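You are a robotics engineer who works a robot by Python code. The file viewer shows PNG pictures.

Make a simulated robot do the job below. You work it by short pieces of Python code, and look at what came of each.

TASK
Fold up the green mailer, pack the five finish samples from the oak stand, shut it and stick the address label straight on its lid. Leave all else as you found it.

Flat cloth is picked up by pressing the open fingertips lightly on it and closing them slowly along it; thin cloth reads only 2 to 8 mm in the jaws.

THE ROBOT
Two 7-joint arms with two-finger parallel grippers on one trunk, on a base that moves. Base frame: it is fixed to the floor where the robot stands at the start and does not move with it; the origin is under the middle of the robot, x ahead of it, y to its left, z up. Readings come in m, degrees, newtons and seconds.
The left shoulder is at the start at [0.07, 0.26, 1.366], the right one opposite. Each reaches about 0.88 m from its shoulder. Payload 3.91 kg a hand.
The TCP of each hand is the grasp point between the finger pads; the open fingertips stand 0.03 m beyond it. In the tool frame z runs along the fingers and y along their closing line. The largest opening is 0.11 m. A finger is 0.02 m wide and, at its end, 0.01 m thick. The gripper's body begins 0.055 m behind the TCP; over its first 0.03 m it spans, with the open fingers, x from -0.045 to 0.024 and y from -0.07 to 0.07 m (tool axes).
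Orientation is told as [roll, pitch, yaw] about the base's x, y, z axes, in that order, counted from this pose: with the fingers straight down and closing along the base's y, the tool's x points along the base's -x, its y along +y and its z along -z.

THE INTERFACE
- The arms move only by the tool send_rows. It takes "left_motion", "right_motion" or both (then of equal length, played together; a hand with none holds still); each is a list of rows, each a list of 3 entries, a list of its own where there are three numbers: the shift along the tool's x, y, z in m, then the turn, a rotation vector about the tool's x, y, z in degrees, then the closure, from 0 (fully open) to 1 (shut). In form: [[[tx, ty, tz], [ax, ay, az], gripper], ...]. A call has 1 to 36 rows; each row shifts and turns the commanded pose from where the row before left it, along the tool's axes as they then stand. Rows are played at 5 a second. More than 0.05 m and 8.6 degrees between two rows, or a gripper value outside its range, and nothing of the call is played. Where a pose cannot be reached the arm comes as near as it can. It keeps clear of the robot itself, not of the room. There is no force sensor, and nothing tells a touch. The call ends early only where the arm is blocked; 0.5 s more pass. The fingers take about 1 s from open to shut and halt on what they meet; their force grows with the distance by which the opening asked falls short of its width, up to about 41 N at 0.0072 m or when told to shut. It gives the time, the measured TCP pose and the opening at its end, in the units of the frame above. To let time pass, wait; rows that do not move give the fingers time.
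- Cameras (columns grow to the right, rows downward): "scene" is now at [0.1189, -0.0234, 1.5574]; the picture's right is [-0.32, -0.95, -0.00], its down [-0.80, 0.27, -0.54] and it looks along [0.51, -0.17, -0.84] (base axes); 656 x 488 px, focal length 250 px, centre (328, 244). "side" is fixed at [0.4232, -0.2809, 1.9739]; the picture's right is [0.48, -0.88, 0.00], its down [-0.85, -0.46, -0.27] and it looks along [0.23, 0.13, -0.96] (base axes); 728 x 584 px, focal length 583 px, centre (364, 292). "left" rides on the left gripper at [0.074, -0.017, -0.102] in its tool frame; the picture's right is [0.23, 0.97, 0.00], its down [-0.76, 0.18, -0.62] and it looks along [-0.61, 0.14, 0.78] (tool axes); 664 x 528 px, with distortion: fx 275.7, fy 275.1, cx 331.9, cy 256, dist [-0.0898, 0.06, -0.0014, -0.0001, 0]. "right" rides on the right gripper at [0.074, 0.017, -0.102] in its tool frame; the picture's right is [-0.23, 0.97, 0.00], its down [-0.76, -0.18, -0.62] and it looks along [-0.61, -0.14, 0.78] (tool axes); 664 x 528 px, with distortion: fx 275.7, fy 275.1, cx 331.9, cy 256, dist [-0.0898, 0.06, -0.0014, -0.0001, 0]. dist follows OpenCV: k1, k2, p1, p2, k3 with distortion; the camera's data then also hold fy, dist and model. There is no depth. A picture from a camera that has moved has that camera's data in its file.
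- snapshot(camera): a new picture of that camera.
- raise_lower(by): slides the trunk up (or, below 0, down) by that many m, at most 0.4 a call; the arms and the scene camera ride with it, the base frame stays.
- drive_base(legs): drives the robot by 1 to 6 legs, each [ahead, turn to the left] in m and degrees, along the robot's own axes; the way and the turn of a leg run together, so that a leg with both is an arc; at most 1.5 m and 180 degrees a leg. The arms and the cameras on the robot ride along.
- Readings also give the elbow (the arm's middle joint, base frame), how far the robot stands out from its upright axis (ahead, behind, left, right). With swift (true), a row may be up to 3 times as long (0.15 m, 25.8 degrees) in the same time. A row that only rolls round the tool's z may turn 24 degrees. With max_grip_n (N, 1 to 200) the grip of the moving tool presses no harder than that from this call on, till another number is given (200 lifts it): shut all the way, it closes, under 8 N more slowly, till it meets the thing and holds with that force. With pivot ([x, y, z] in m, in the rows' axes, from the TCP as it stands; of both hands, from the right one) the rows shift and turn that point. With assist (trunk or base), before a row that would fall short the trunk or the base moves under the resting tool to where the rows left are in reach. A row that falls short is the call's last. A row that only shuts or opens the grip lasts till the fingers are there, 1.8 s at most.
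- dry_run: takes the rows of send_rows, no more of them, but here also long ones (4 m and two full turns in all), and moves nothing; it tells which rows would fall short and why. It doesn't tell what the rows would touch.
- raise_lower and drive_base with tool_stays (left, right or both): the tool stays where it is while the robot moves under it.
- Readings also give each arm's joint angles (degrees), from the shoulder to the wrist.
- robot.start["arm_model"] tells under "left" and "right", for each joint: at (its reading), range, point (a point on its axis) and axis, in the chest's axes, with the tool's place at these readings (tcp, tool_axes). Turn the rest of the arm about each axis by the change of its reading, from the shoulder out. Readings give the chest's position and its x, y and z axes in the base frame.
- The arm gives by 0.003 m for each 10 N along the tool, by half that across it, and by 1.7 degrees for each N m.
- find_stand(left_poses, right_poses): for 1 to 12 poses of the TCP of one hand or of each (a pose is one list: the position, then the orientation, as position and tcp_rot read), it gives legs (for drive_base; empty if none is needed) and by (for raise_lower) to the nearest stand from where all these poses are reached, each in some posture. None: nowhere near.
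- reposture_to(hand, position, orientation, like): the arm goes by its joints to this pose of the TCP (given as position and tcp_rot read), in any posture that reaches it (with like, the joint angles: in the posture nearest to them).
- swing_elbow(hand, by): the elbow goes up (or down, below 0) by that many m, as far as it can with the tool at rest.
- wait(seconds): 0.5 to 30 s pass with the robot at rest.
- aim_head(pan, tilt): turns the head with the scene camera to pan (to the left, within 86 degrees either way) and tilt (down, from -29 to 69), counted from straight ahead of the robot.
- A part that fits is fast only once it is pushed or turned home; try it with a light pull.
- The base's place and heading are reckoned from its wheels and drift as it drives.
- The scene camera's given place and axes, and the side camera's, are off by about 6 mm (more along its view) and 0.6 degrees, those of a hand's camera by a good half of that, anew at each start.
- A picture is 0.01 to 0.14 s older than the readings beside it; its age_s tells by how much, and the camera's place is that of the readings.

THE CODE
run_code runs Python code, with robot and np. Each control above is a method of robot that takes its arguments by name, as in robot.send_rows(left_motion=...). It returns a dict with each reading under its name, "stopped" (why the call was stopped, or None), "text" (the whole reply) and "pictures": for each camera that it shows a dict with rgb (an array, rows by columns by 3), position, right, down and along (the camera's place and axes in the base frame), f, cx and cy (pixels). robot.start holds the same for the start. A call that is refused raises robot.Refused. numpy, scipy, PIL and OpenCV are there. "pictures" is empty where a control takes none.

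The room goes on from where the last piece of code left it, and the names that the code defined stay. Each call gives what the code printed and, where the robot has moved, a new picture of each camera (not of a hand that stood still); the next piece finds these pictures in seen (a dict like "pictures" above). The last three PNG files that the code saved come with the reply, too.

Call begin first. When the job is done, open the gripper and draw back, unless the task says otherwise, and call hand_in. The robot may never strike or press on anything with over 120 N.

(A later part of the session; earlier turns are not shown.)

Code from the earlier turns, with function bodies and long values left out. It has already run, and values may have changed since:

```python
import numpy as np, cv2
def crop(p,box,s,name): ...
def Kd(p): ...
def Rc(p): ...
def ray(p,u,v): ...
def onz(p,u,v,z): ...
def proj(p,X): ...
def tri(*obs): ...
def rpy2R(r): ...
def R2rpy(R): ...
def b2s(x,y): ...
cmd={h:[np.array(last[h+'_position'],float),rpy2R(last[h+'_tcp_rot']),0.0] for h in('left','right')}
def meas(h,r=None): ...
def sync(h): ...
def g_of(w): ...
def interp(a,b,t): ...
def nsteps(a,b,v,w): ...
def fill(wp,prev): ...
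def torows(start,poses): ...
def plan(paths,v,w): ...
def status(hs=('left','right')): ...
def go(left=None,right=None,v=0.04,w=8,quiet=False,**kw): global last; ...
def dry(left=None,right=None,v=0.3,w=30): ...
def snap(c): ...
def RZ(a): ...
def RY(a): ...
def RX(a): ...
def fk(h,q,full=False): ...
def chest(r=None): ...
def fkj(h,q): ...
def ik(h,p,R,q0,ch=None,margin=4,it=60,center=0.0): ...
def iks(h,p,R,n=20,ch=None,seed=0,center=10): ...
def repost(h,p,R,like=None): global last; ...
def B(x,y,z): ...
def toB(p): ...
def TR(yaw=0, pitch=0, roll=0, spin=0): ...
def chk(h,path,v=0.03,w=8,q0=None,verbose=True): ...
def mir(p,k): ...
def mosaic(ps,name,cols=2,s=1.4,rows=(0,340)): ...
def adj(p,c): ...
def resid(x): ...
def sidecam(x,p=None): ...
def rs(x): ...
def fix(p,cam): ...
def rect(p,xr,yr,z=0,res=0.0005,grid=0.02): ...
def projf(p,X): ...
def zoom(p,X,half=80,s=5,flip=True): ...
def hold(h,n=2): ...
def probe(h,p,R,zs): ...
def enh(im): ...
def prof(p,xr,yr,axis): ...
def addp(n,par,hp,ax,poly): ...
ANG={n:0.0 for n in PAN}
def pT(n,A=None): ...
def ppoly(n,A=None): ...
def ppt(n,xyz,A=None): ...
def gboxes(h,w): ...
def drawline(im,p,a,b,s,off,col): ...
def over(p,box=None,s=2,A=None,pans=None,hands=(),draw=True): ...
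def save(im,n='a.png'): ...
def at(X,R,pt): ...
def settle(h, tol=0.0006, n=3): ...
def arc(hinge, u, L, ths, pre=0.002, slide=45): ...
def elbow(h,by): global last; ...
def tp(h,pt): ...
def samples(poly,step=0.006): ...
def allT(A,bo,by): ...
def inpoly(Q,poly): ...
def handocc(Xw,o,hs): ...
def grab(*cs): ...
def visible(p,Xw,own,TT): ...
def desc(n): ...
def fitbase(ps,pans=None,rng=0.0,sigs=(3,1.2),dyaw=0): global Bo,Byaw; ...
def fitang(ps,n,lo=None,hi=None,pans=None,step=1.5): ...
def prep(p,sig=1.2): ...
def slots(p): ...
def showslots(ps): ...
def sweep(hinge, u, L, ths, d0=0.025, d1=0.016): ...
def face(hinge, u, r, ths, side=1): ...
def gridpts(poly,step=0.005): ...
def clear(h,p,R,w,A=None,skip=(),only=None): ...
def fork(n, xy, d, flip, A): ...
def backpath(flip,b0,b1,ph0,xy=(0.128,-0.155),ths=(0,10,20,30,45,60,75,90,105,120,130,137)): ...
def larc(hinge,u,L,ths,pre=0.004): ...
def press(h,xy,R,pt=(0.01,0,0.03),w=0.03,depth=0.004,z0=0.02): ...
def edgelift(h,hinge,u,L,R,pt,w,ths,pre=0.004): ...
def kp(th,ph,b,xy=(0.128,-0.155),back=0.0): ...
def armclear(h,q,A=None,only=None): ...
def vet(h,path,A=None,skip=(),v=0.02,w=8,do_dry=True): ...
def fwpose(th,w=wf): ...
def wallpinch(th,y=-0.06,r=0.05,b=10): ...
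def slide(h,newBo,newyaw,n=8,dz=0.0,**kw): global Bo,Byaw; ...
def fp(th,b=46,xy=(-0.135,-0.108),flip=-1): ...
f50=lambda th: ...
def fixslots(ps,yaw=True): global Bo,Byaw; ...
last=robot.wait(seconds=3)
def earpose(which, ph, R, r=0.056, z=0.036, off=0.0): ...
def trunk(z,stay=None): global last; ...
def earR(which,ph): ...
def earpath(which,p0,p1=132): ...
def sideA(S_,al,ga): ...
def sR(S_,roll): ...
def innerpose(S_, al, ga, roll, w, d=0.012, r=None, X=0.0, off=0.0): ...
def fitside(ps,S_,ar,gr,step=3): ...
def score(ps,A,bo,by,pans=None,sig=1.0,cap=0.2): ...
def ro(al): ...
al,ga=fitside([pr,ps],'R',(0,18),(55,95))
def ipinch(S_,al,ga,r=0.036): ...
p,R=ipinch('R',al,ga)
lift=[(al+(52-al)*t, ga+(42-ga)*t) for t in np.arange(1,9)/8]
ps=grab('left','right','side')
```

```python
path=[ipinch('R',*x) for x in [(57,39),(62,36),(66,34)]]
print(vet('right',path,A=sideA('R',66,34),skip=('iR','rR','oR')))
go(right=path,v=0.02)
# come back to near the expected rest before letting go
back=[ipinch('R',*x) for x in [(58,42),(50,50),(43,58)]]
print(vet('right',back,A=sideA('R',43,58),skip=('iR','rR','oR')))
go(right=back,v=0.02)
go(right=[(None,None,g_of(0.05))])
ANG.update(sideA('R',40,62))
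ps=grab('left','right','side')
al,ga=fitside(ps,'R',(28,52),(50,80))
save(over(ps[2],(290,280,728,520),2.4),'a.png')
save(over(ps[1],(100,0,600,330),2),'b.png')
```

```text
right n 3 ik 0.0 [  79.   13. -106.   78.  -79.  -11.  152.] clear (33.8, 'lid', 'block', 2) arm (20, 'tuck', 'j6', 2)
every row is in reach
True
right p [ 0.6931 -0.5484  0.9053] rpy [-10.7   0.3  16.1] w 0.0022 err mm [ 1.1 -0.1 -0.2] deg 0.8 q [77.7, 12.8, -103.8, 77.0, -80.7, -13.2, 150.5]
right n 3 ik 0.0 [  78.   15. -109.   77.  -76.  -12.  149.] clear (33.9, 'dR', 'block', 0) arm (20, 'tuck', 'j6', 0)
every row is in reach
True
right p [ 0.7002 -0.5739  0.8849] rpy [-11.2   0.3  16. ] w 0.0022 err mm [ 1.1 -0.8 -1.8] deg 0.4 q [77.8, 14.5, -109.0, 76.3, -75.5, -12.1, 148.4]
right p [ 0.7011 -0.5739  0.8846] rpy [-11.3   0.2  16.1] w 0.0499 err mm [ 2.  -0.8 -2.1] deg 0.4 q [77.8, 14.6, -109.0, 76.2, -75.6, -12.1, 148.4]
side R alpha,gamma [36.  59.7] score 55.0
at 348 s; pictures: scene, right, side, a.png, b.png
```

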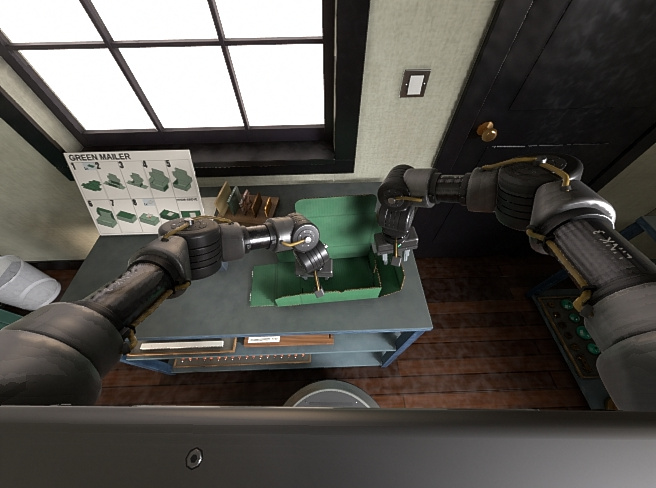

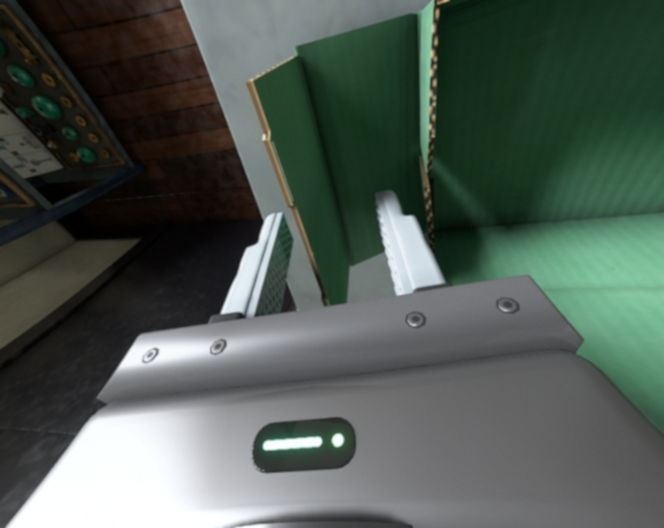

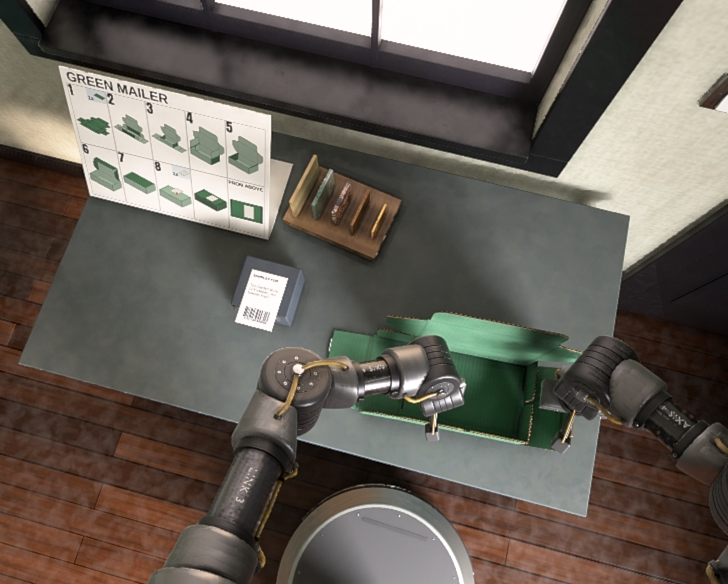

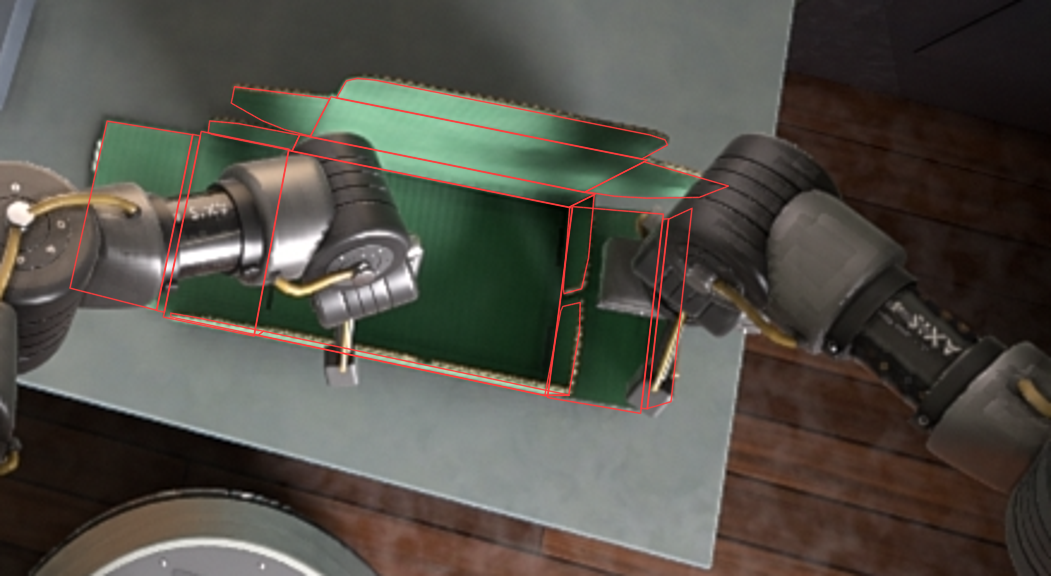

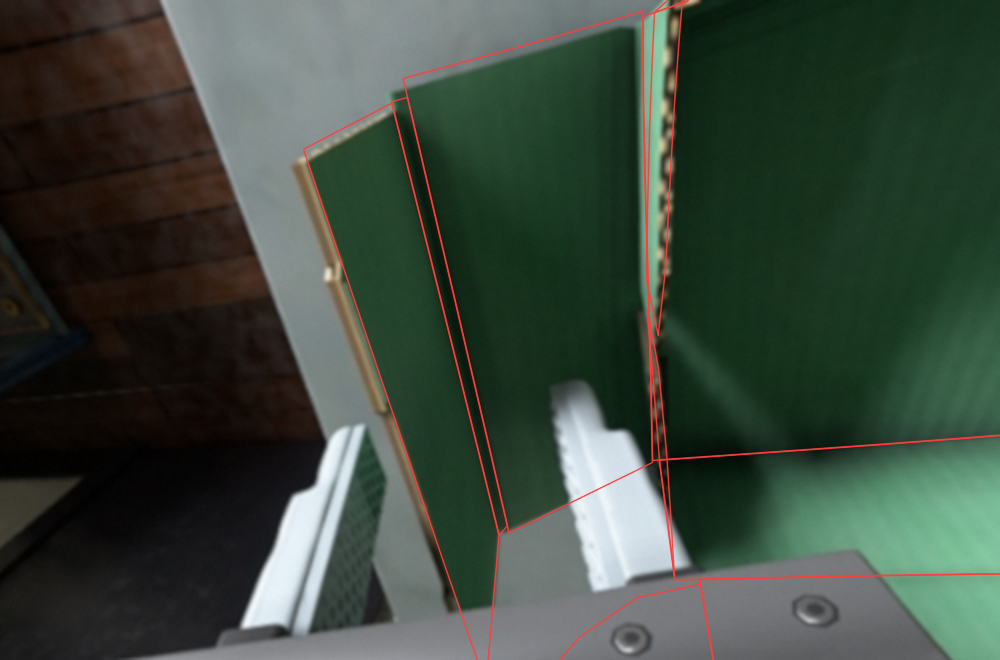

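```python
def vpose(S_,roll,w,Yo,zo,X=0.0):
    g=1 if S_=='L' else -1; R=sR(S_,roll)
    return at(B(X,g*Yo,zo),R,(0,g*w/2,0.03)),R,g_of(w)
def opt(al,r,off=0.0):
    a=np.radians(al); return 0.1263+r*np.cos(a)+(0.00125+off)*np.sin(a), 0.00125+r*np.sin(a)-(0.00125+off)*np.cos(a)
def vraise(S_,al,r=0.055,roll=50,w=0.11,off=0.0): return vpose(S_,roll,w,*opt(al,r,off))
def vpinch(S_,be,zo=0.035,r=0.05,al=90,sq=0.0):
    g=1 if S_=='L' else -1; Rp,t=allT(sideA(S_,al,180-al-be),np.zeros(3),0)['i'+S_]
    q=Rp@np.array([0,g*(0.2121+r),0.0])+t; Yo,z_=opt(al,zo-0.00125)
    dY=Yo-g*q[1]; dz=q[2]-z_; roll=np.degrees(np.arctan2(dz,dY)); w=np.hypot(dY,dz)
    return roll,w-sq,Yo,z_
for be,zo in [(30,.056),(15,.05),(0,.042),(-15,.036),(-30,.032),(-45,.03),(-60,.03),(-75,.03),(-85,.03),(-90,.03)]:
    v=vpinch('R',be,zo); p,R,g=vpose('R',*v); print(be,np.round(v,4),clear('right',p,R,v[1],sideA('R',90,90-be))[:4])
p0,R0_=cmd['right'][:2]
up=p0+np.array([0,0,0.05])
pa,Ra,ga_=vraise('R',al,r=0.055,off=0.012)
path=[(up,R0_,g_of(0.08)),(pa-Ra[:,2]*0.07+np.array([0,0,0.02]),Ra,0.0),(pa-Ra[:,2]*0.04,Ra,0.0),(pa,Ra,0.0)]
print(vet('right',path))
for a in (36,45,55,65,75,85,90):
    p,R,g=vraise('R',a); print(a,clear('right',p,R,0.11,sideA('R',a,ga))[:4])
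```

```text
30 [49.9099  0.0735  0.1276  0.056 ] [(-0.6, 'eFR', 'tip-'), (0.0, 'eKR', 'tip-'), (0.2, 'oR', 'tip-'), (0.6, 'iR', 'tip+')]
15 [43.0184  0.073   0.1276  0.05  ] [(-0.7, 'eKR', 'tip-'), (-0.0, 'eFR', 'tip-'), (0.0, 'oR', 'tip-'), (0.7, 'iR', 'tip+')]
0 [38.3227  0.0715  0.1276  0.042 ] [(-0.8, 'eKR', 'tip-'), (-0.2, 'eFR', 'tip-'), (0.9, 'iR', 'tip+'), (0.9, 'oR', 'tip-')]
-15 [33.5556  0.0663  0.1276  0.036 ] [(-0.3, 'eFR', 'tip-'), (0.2, 'eKR', 'tip-'), (0.2, 'oR', 'tip-'), (1.0, 'iR', 'tip+')]
-30 [28.5055  0.0581  0.1276  0.032 ] [(-0.2, 'eFR', 'tip-'), (0.1, 'eKR', 'tip-'), (0.9, 'oR', 'tip-'), (1.0, 'iR', 'tip+')]
-45 [22.7788  0.0475  0.1276  0.03  ] [(-0.9, 'eKR', 'tip-'), (-0.5, 'eFR', 'tip-'), (0.0, 'oR', 'tip-'), (1.0, 'iR', 'tip+')]
-60 [15.3935  0.0352  0.1276  0.03  ] [(-0.9, 'eKR', 'tip-'), (-0.6, 'eFR', 'tip-'), (0.0, 'oR', 'tip-'), (0.7, 'iR', 'tip+')]
-75 [8.135  0.0224 0.1276 0.03  ] [(-0.9, 'eKR', 'tip-'), (-0.7, 'eFR', 'tip-'), (0.0, 'oR', 'tip-'), (0.4, 'iR', 'tip+')]
-85 [3.5467 0.0137 0.1276 0.03  ] [(-0.9, 'eKR', 'tip-'), (-0.8, 'eFR', 'tip-'), (0.0, 'oR', 'tip-'), (0.1, 'iR', 'tip+')]
-90 [1.5398 0.0093 0.1276 0.03  ] [(-1.3, 'iR', 'fing+'), (-1.3, 'rR', 'fing+'), (-0.9, 'eKR', 'tip-'), (-0.8, 'eFR', 'tip-')]
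right n 16 ik 0.0 [ 56.  33. -86.  60. -47.  31. 110.] clear (9.4, 'iR', 'body', 15) arm (25, 'tuck', 'j6', 0)
every row is in reach
True
36 [(-1.7, 'oR', 'tip-'), (-1.7, 'rR', 'tip-'), (0.1, 'rR', 'fing-'), (1.3, 'iR', 'fing-')]
45 [(0.3, 'oR', 'tip-'), (2.1, 'rR', 'tip-'), (3.4, 'oR', 'fing-'), (3.4, 'rR', 'fing-')]
55 [(0.4, 'oR', 'tip-'), (6.2, 'rR', 'tip-'), (7.2, 'oR', 'fing-'), (7.2, 'rR', 'fing-')]
65 [(0.4, 'oR', 'tip-'), (10.0, 'rR', 'tip-'), (11.4, 'oR', 'fing-'), (11.4, 'rR', 'fing-')]
75 [(0.4, 'oR', 'tip-'), (11.2, 'iR', 'tip+'), (13.3, 'eKR', 'tip-'), (13.4, 'eFR', 'tip-')]
85 [(0.4, 'oR', 'tip-'), (3.9, 'eFR', 'tip-'), (4.1, 'eKR', 'tip-'), (10.1, 'iR', 'tip+')]
90 [(-0.5, 'eFR', 'tip-'), (0.2, 'eKR', 'tip-'), (0.4, 'oR', 'tip-'), (14.3, 'iR', 'tip+')]
at 348 s; pictures: scene, side
```

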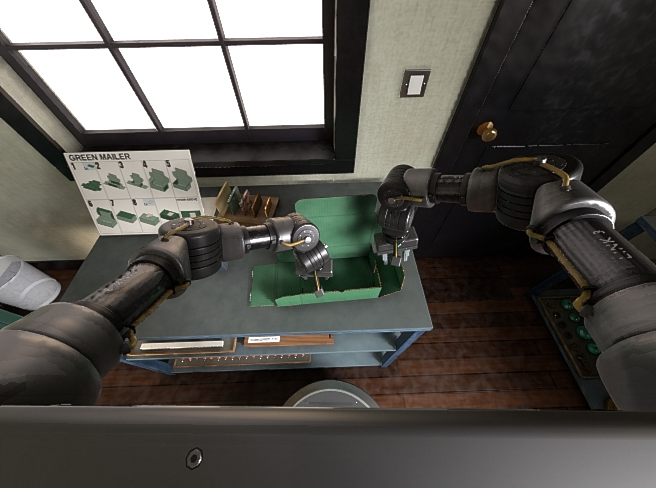

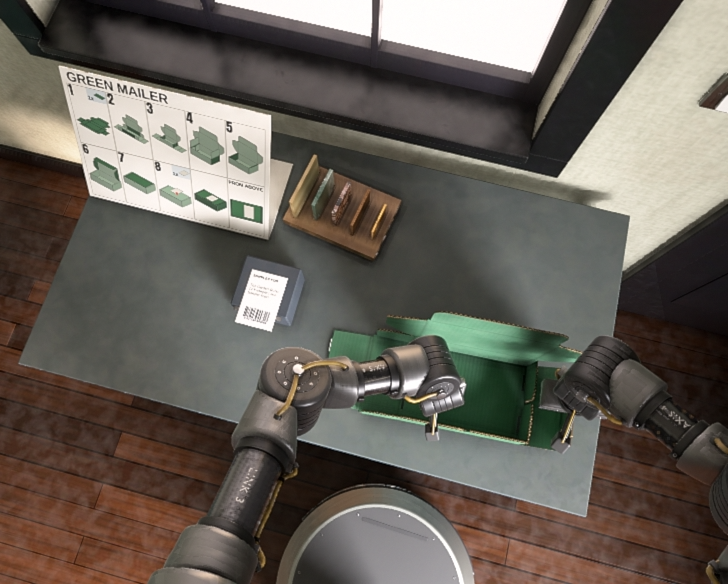

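```python
go(right=path,v=0.03)
ps=grab('left','right','side')
save(over(ps[2],(290,280,728,520),2.4),'a.png')
save(over(ps[1],None,1.5),'b.png')
```

```text
right p [ 0.6963 -0.5669  0.8442] rpy [49.8  0.4 15.8] w 0.11 err mm [-0.8 -0.9 -0.3] deg 0.5 q [61.9, 33.7, -101.2, 64.5, -32.8, 35.1, 120.7]
at 351 s; pictures: scene, right, side, a.png, b.png
```

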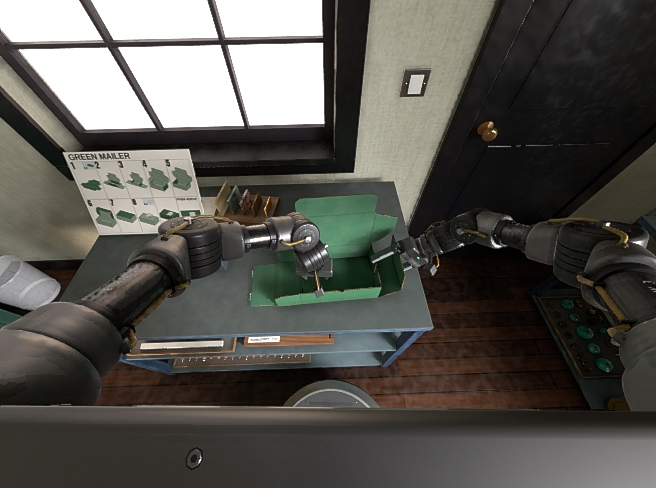

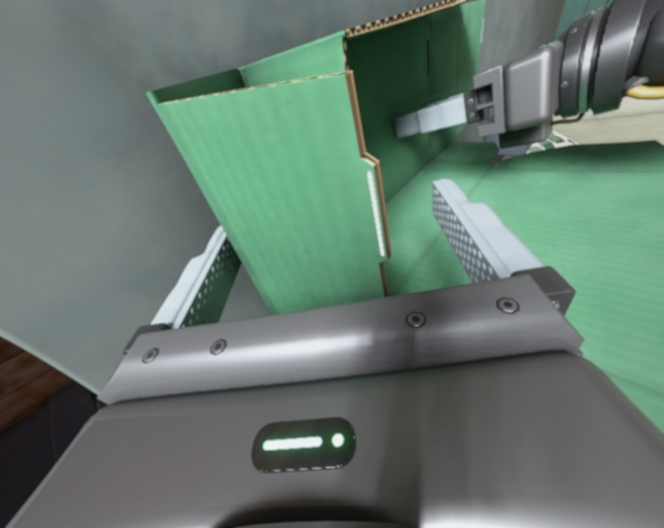

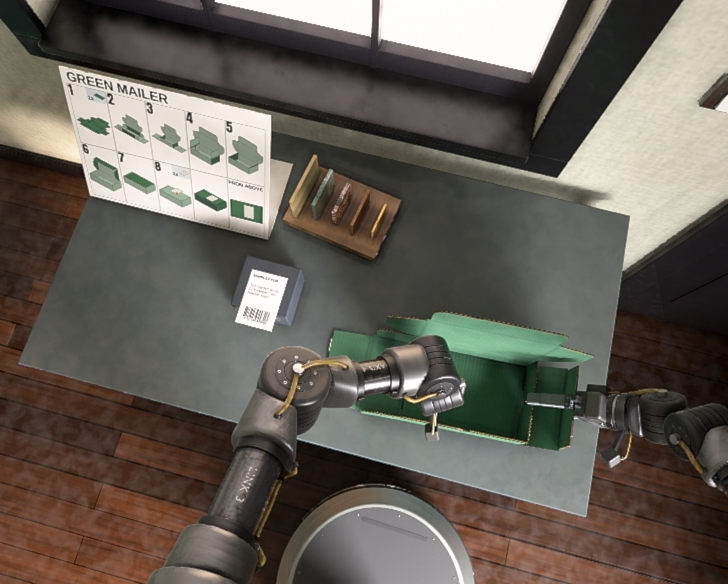

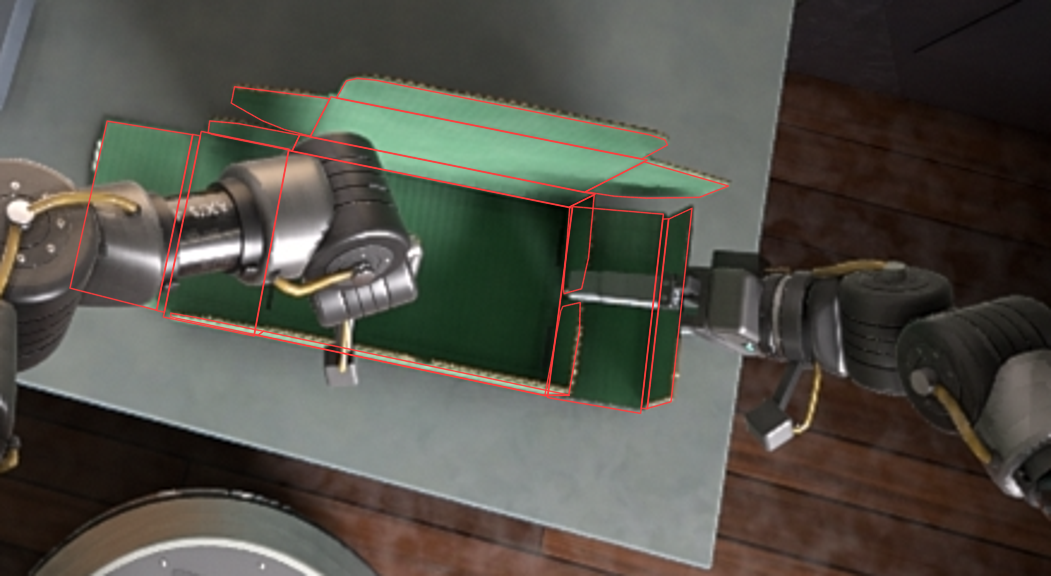

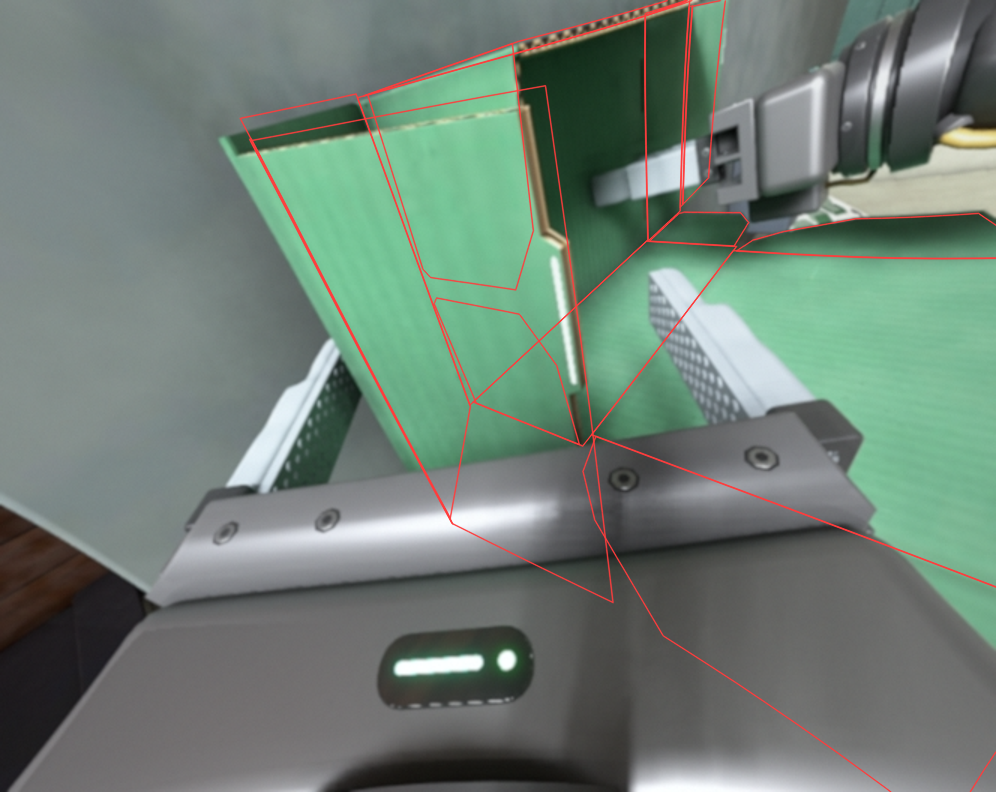

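```python
showslots(ps)
fitbase(ps,['F','K','lid','tuck','dR','dL','oL','iL'])
al,ga=fitside(ps,'R',(26,42),(52,72),2)
save(over(ps[1],None,1.5),'b.png')
path=[vraise('R',a) for a in (36,45,55,65,75,82)]
print(vet('right',path,skip=('oR','rR','iR')))
go(right=path,v=0.02)
ANG.update(sideA('R',82,ga))
ps=grab('left','right','side')
save(over(ps[2],(290,280,728,520),2.4),'a.png')
save(over(ps[1],None,1.5),'c.png')
```

```text
left [([-43.0, 120.0], [0.3, -1.7], 0.22)]
right [([-43.0, 120.0], [1.0, -1.2], 0.72)]
side [([-43.0, 120.0], [-10.2, -1.0], 0.71), ([-43.0, -120.0], [-10.7, -1.0], 0.66), ([43.0, -120.0], [11.0, -0.5], 0.35)]
base moved mm [1.3 1.3] deg -0.18 -> [ 0.6524 -0.4046  0.7603] 15.74
side R alpha,gamma [29.8 67.9] score 58.9
right n 6 ik 0.0 [ 59.  33. -88.  72. -43.  25. 120.] clear (0.3, 'iR', 'body', 5) arm (56, 'dR', 'j6', 5)
every row is in reach
True
right p [ 0.6859 -0.5256  0.8763] rpy [49.5  0.3 15.6] w 0.11 err mm [ 0.2 -2.8 -1. ] deg 0.6 q [63.5, 33.5, -97.5, 73.1, -35.0, 27.4, 125.8]
at 353 s; pictures: scene, right, side, b.png, a.png, c.png
```

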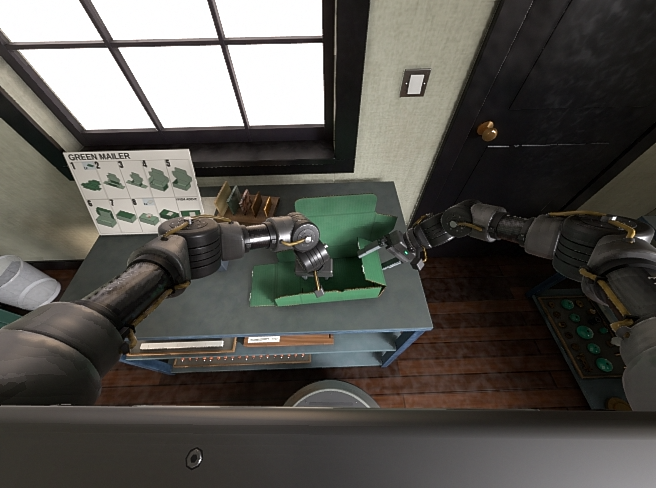

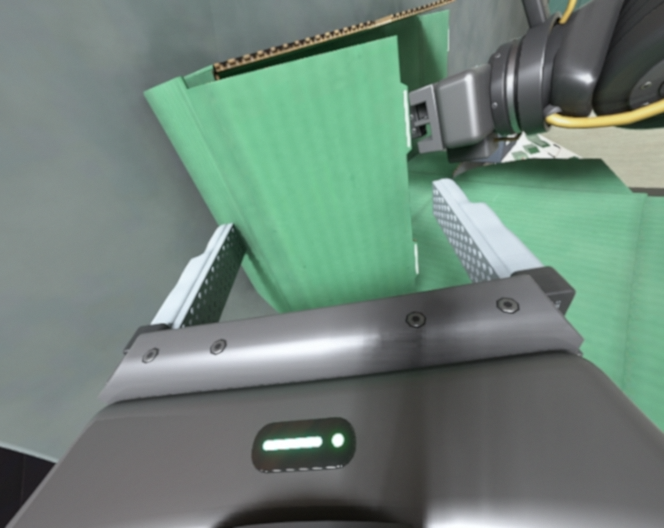

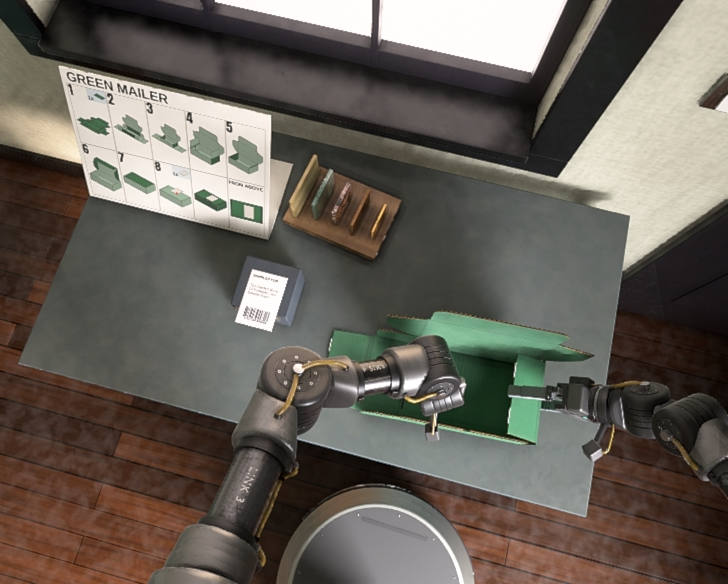

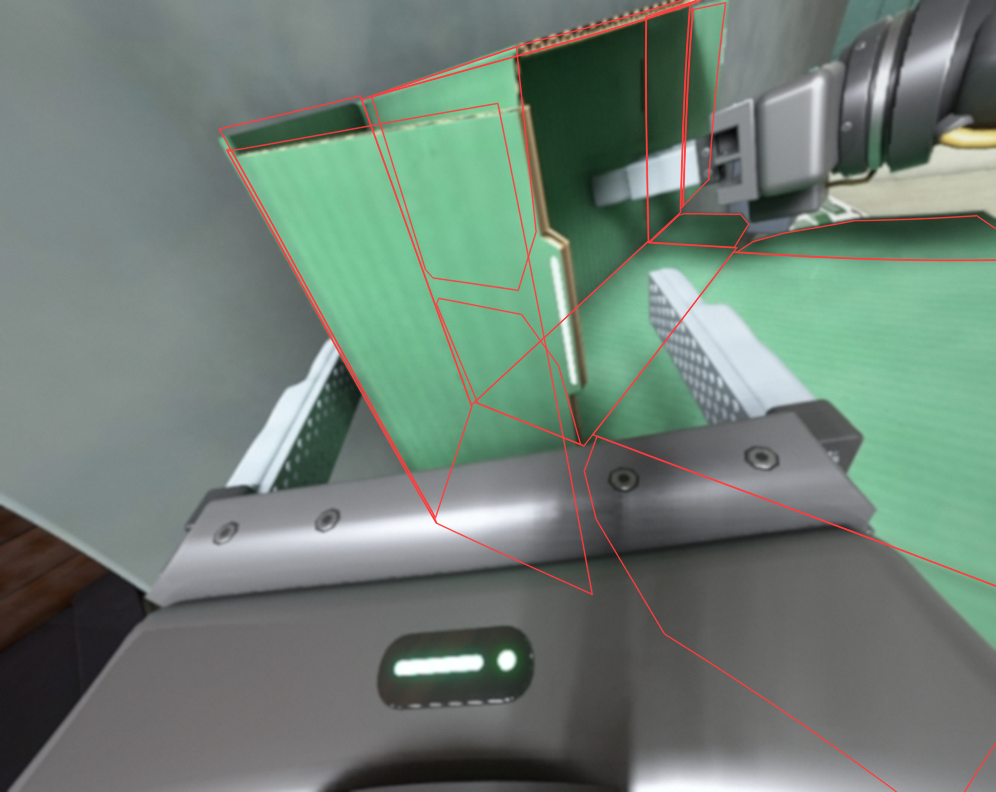

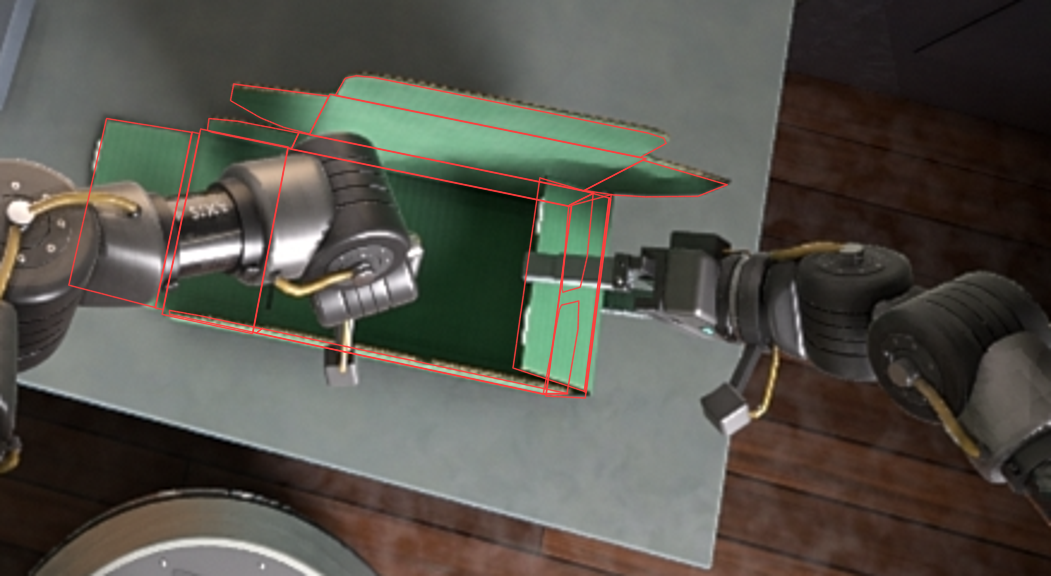

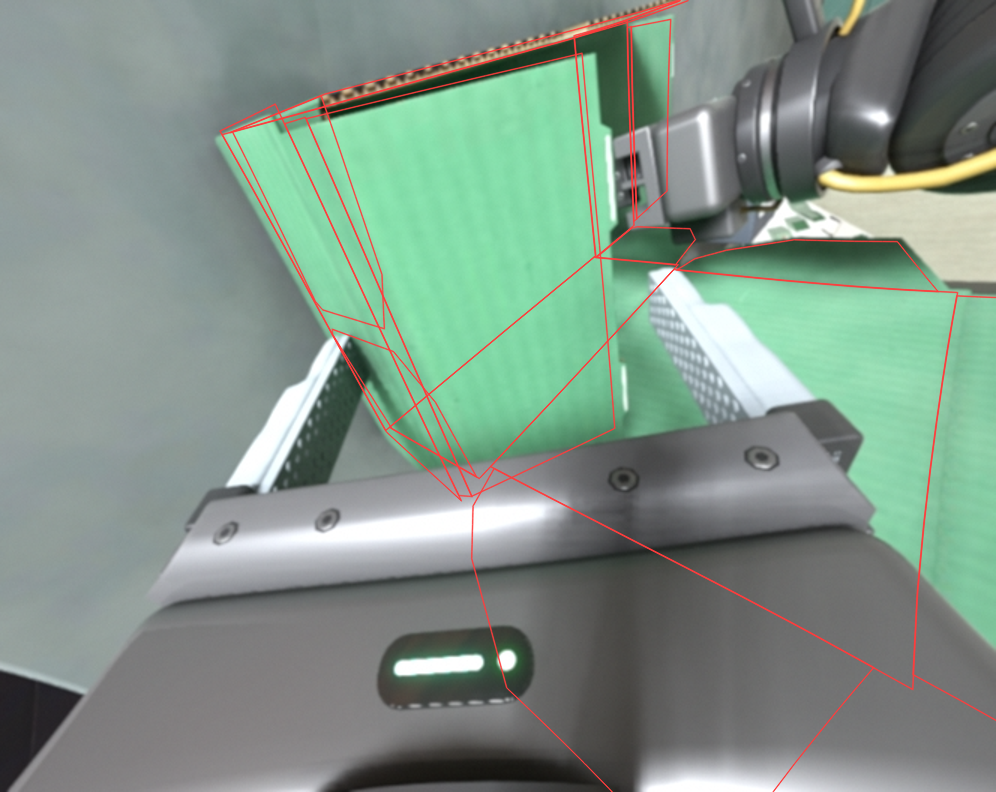

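```python
seq=[(30,.056),(22,.053),(15,.05),(7,.046),(0,.042),(-8,.039),(-15,.036),(-23,.034),(-30,.032),(-38,.03),(-45,.03)]
path=[vraise('R',89)]+[vpose('R',50,w,*opt(89,0.055)) for w in (0.10,0.09,0.08)]+[vpose('R',*vpinch('R',be,zo)) for be,zo in seq]
print(vet('right',path,A=sideA('R',90,135),skip=('oR','rR','iR','eFR','eKR')))
go(right=path,v=0.012,w=6)
ANG.update(sideA('R',90,135)); ANG['eFR']=ANG['eKR']=90
ps=grab('left','right','side')
save(over(ps[2],(290,280,728,520),2.4),'a.png')
save(over(ps[1],None,1.5),'c.png')
```

```text
right n 15 ik 0.0 [ 60.  24. -87.  70. -58.  -3. 123.] clear (25.2, 'base', 'tip-', 13) arm (23, 'dR', 'j6', 13)
every row is in reach
True
right p [ 0.6851 -0.5193  0.8279] rpy [22.7  0.1 15.8] w 0.0459 err mm [ 0.9 -1.9  0.7] deg 0.1 q [68.8, 23.4, -106.5, 73.1, -44.9, 5.0, 133.5]
at 356 s; pictures: scene, right, side, a.png, c.png
```

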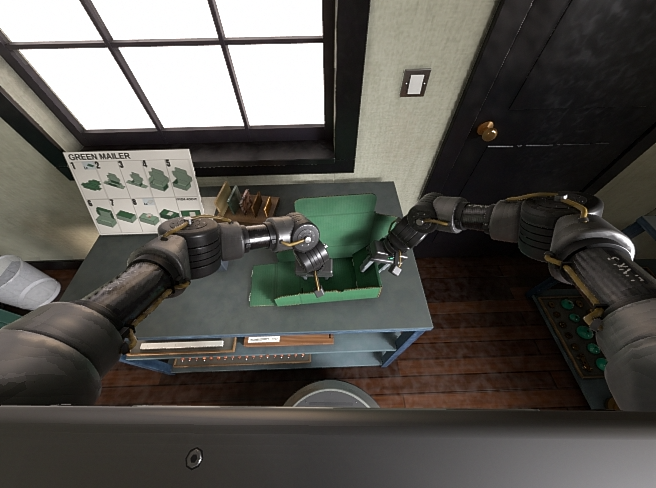

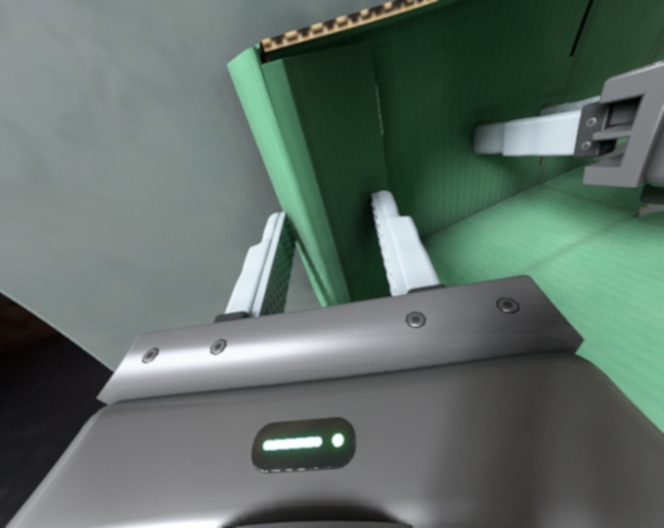

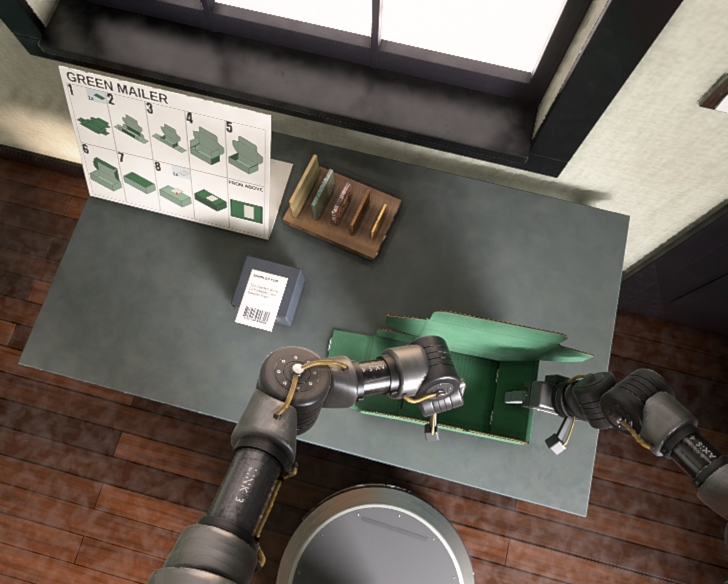

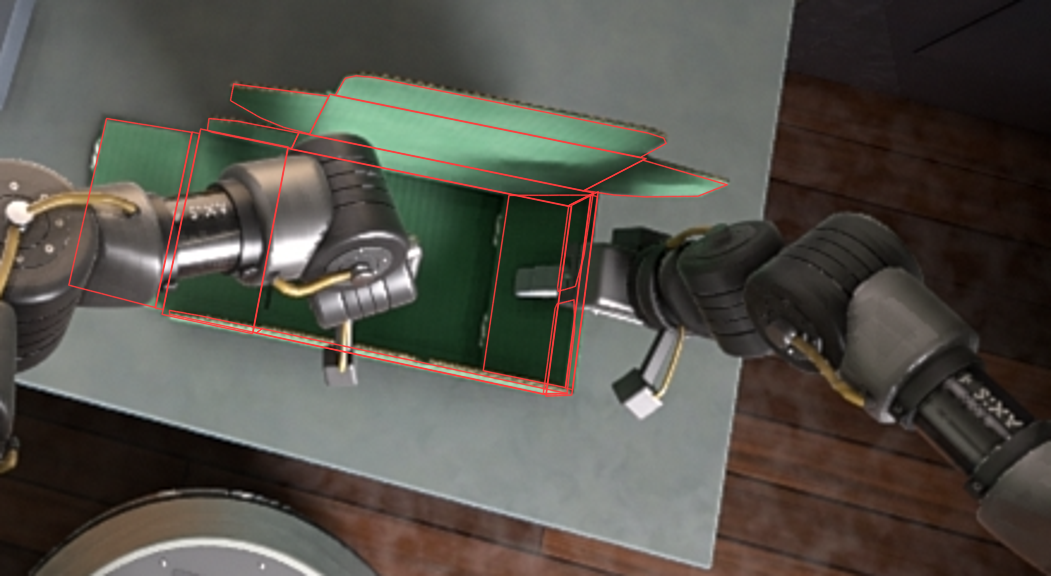

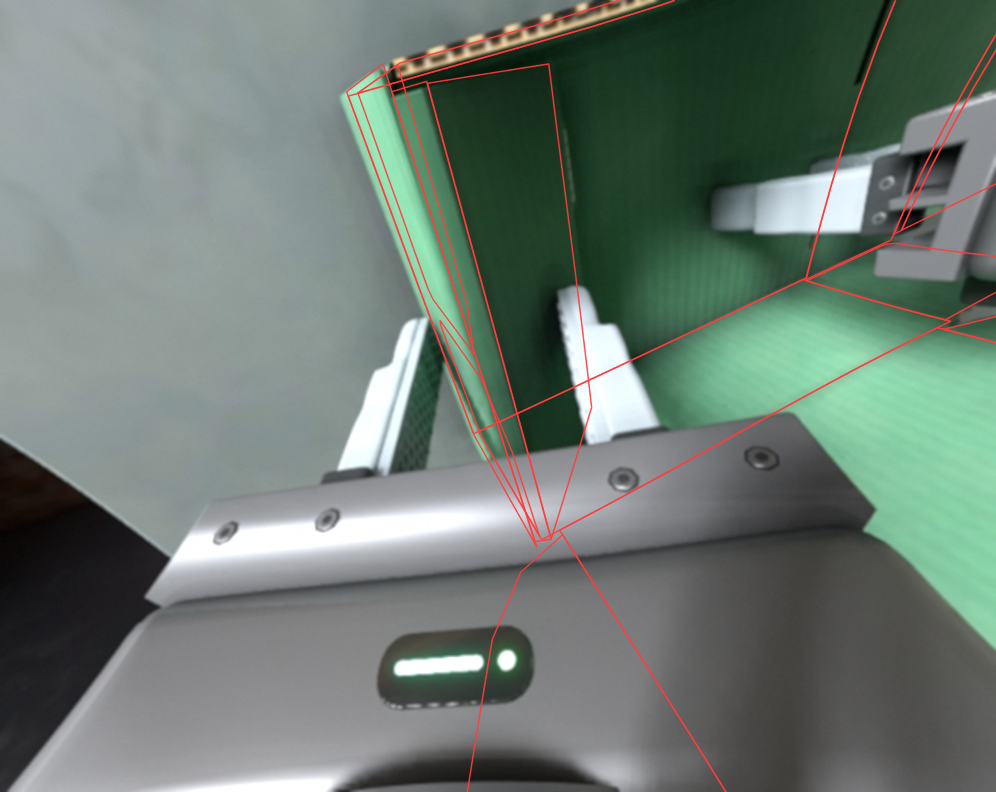

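```python
seq=[(-53,.03),(-60,.03),(-68,.028),(-75,.026),(-82,.025),(-86,.024)]
path=[vpose('R',*vpinch('R',be,zo,r=0.08-zo+0.001)) for be,zo in seq]
path+=[vpose('R',0,0.0093,0.1276,0.024)]
print(vet('right',path,A=sideA('R',90,180),skip=('oR','rR','iR','eFR','eKR')))
go(right=path,v=0.008,w=4)
go(right=[(None,None,1.0)])
ANG.update(sideA('R',90,180))
ps=grab('left','right','side')
save(over(ps[2],(290,280,728,520),2.4),'a.png')
save(over(ps[1],None,1.5),'c.png')
```

```text
right n 7 ik 0.0 [ 66.  13. -99.  65. -67. -16. 136.] clear (21.0, 'base', 'tip+', 5) arm (9, 'tuck', 'j5', 5)
every row is in reach
True
right p [ 0.6834 -0.5181  0.8223] rpy [ 1.5  0.  15.9] w 0.022 err mm [-2.3  4.8  8. ] deg 1.5 q [72.8, 11.8, -113.1, 69.2, -58.4, -5.8, 143.6]
right p [ 0.6834 -0.5182  0.8223] rpy [ 1.5  0.  15.9] w 0.022 err mm [-2.3  4.7  8. ] deg 1.5 q [72.8, 11.8, -113.1, 69.3, -58.4, -5.8, 143.6]
at 359 s; pictures: scene, right, side, a.png, c.png
```

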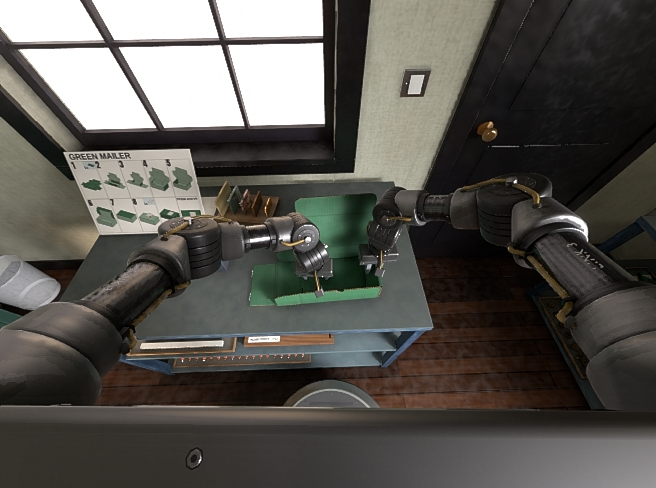

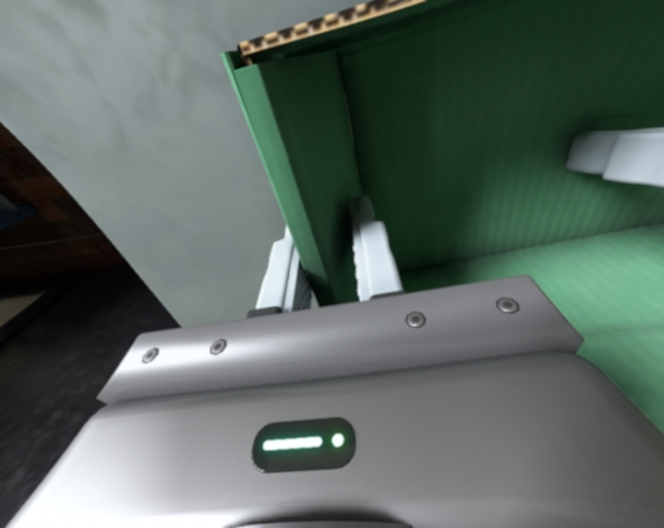

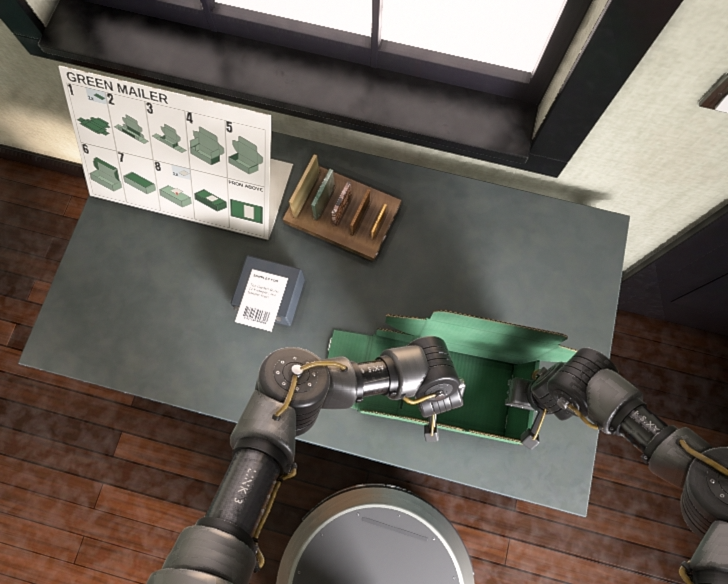

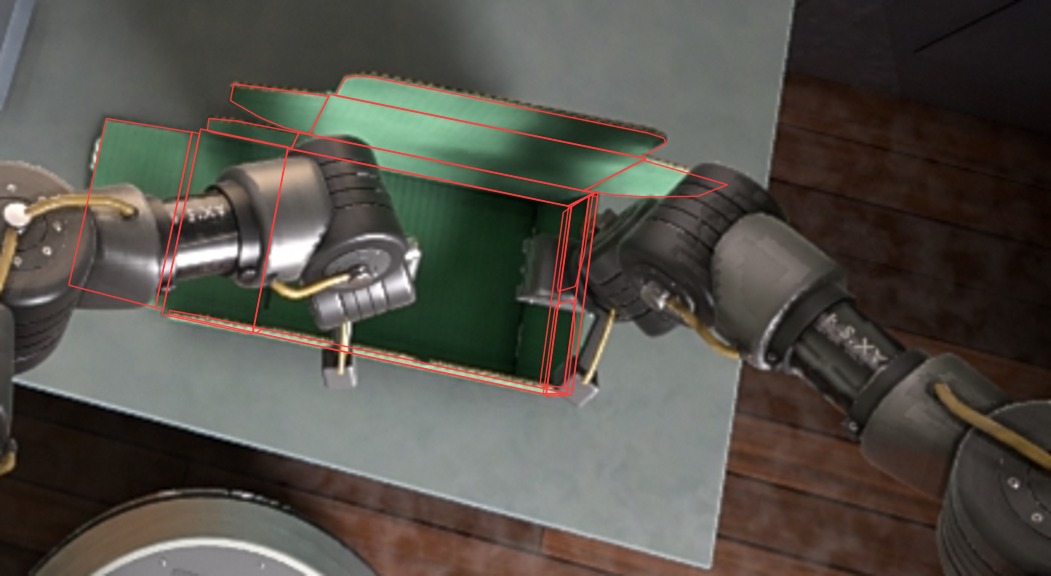

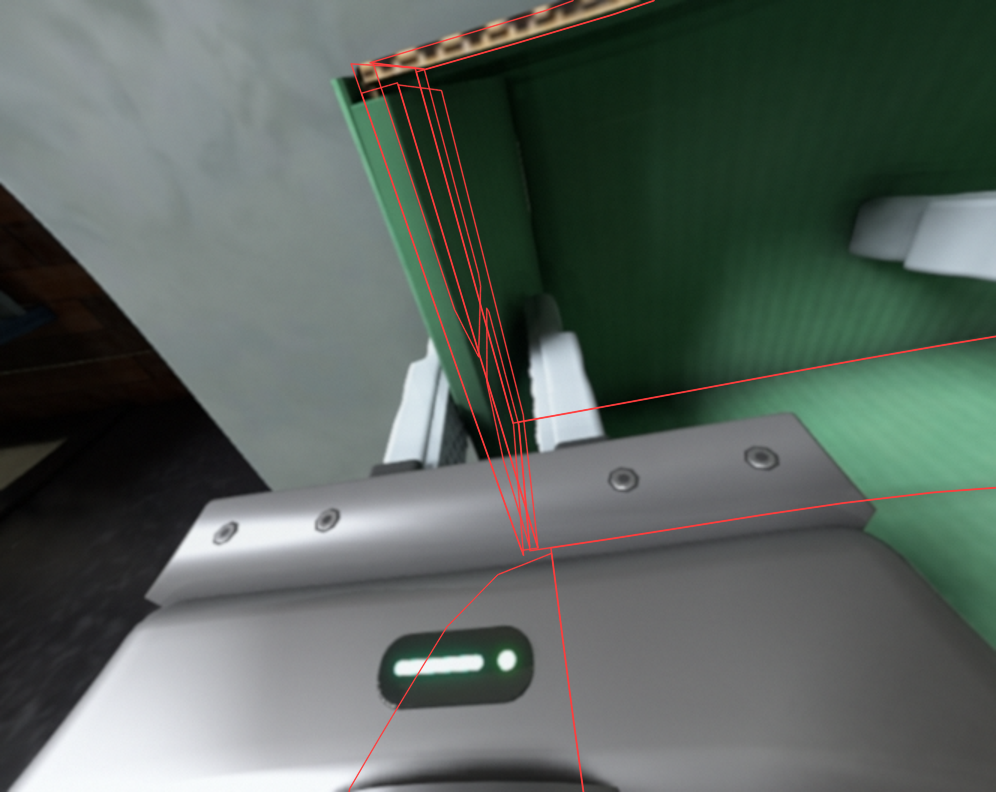

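```python
w=last['right_gripper_width']; print('outer tip',tp('right',(0,-w/2,0.03)),'inner',tp('right',(0,w/2,0.03)))
zt=tp('right',(0,-w/2,0.03))[2]
p,R,_=vpose('R',3,w,0.1276,zt+0.001)
go(right=[(p,R,1.0)],v=0.004)
w=last['right_gripper_width']; print('outer tip',tp('right',(0,-w/2,0.03)),'inner',tp('right',(0,w/2,0.03)))
last=robot.wait(seconds=1.0); status()
ps=grab('left','right','side')
save(over(ps[1],(150,0,500,330),3,draw=False),'c.png')
```

```text
outer tip [-0.0009 -0.128   0.0317] inner [-0.001  -0.106   0.0323]
right p [ 0.6851 -0.5216  0.8241] rpy [ 2.7  0.4 15.7] w 0.0131 err mm [ 0.7 -3.3  0.5] deg 0.5 q [72.7, 13.1, -112.1, 70.5, -58.1, -5.7, 143.3]
outer tip [-0.0005 -0.1267  0.0335] inner [-0.0005 -0.1136  0.0341]
left p [ 0.6364 -0.3359  0.7942] rpy [ -0.1 -11.9  10.2] w 0.0595 err mm [ 0.4 -0.2  5. ] deg 0.2 q [59.8, 5.8, -96.4, 68.0, -61.7, -34.2, 145.4]
right p [ 0.6851 -0.5216  0.8241] rpy [ 2.7  0.4 15.7] w 0.013 err mm [ 0.7 -3.3  0.5] deg 0.5 q [72.7, 13.1, -112.1, 70.5, -58.1, -5.7, 143.4]
at 362 s; pictures: scene, right, side, c.png
```

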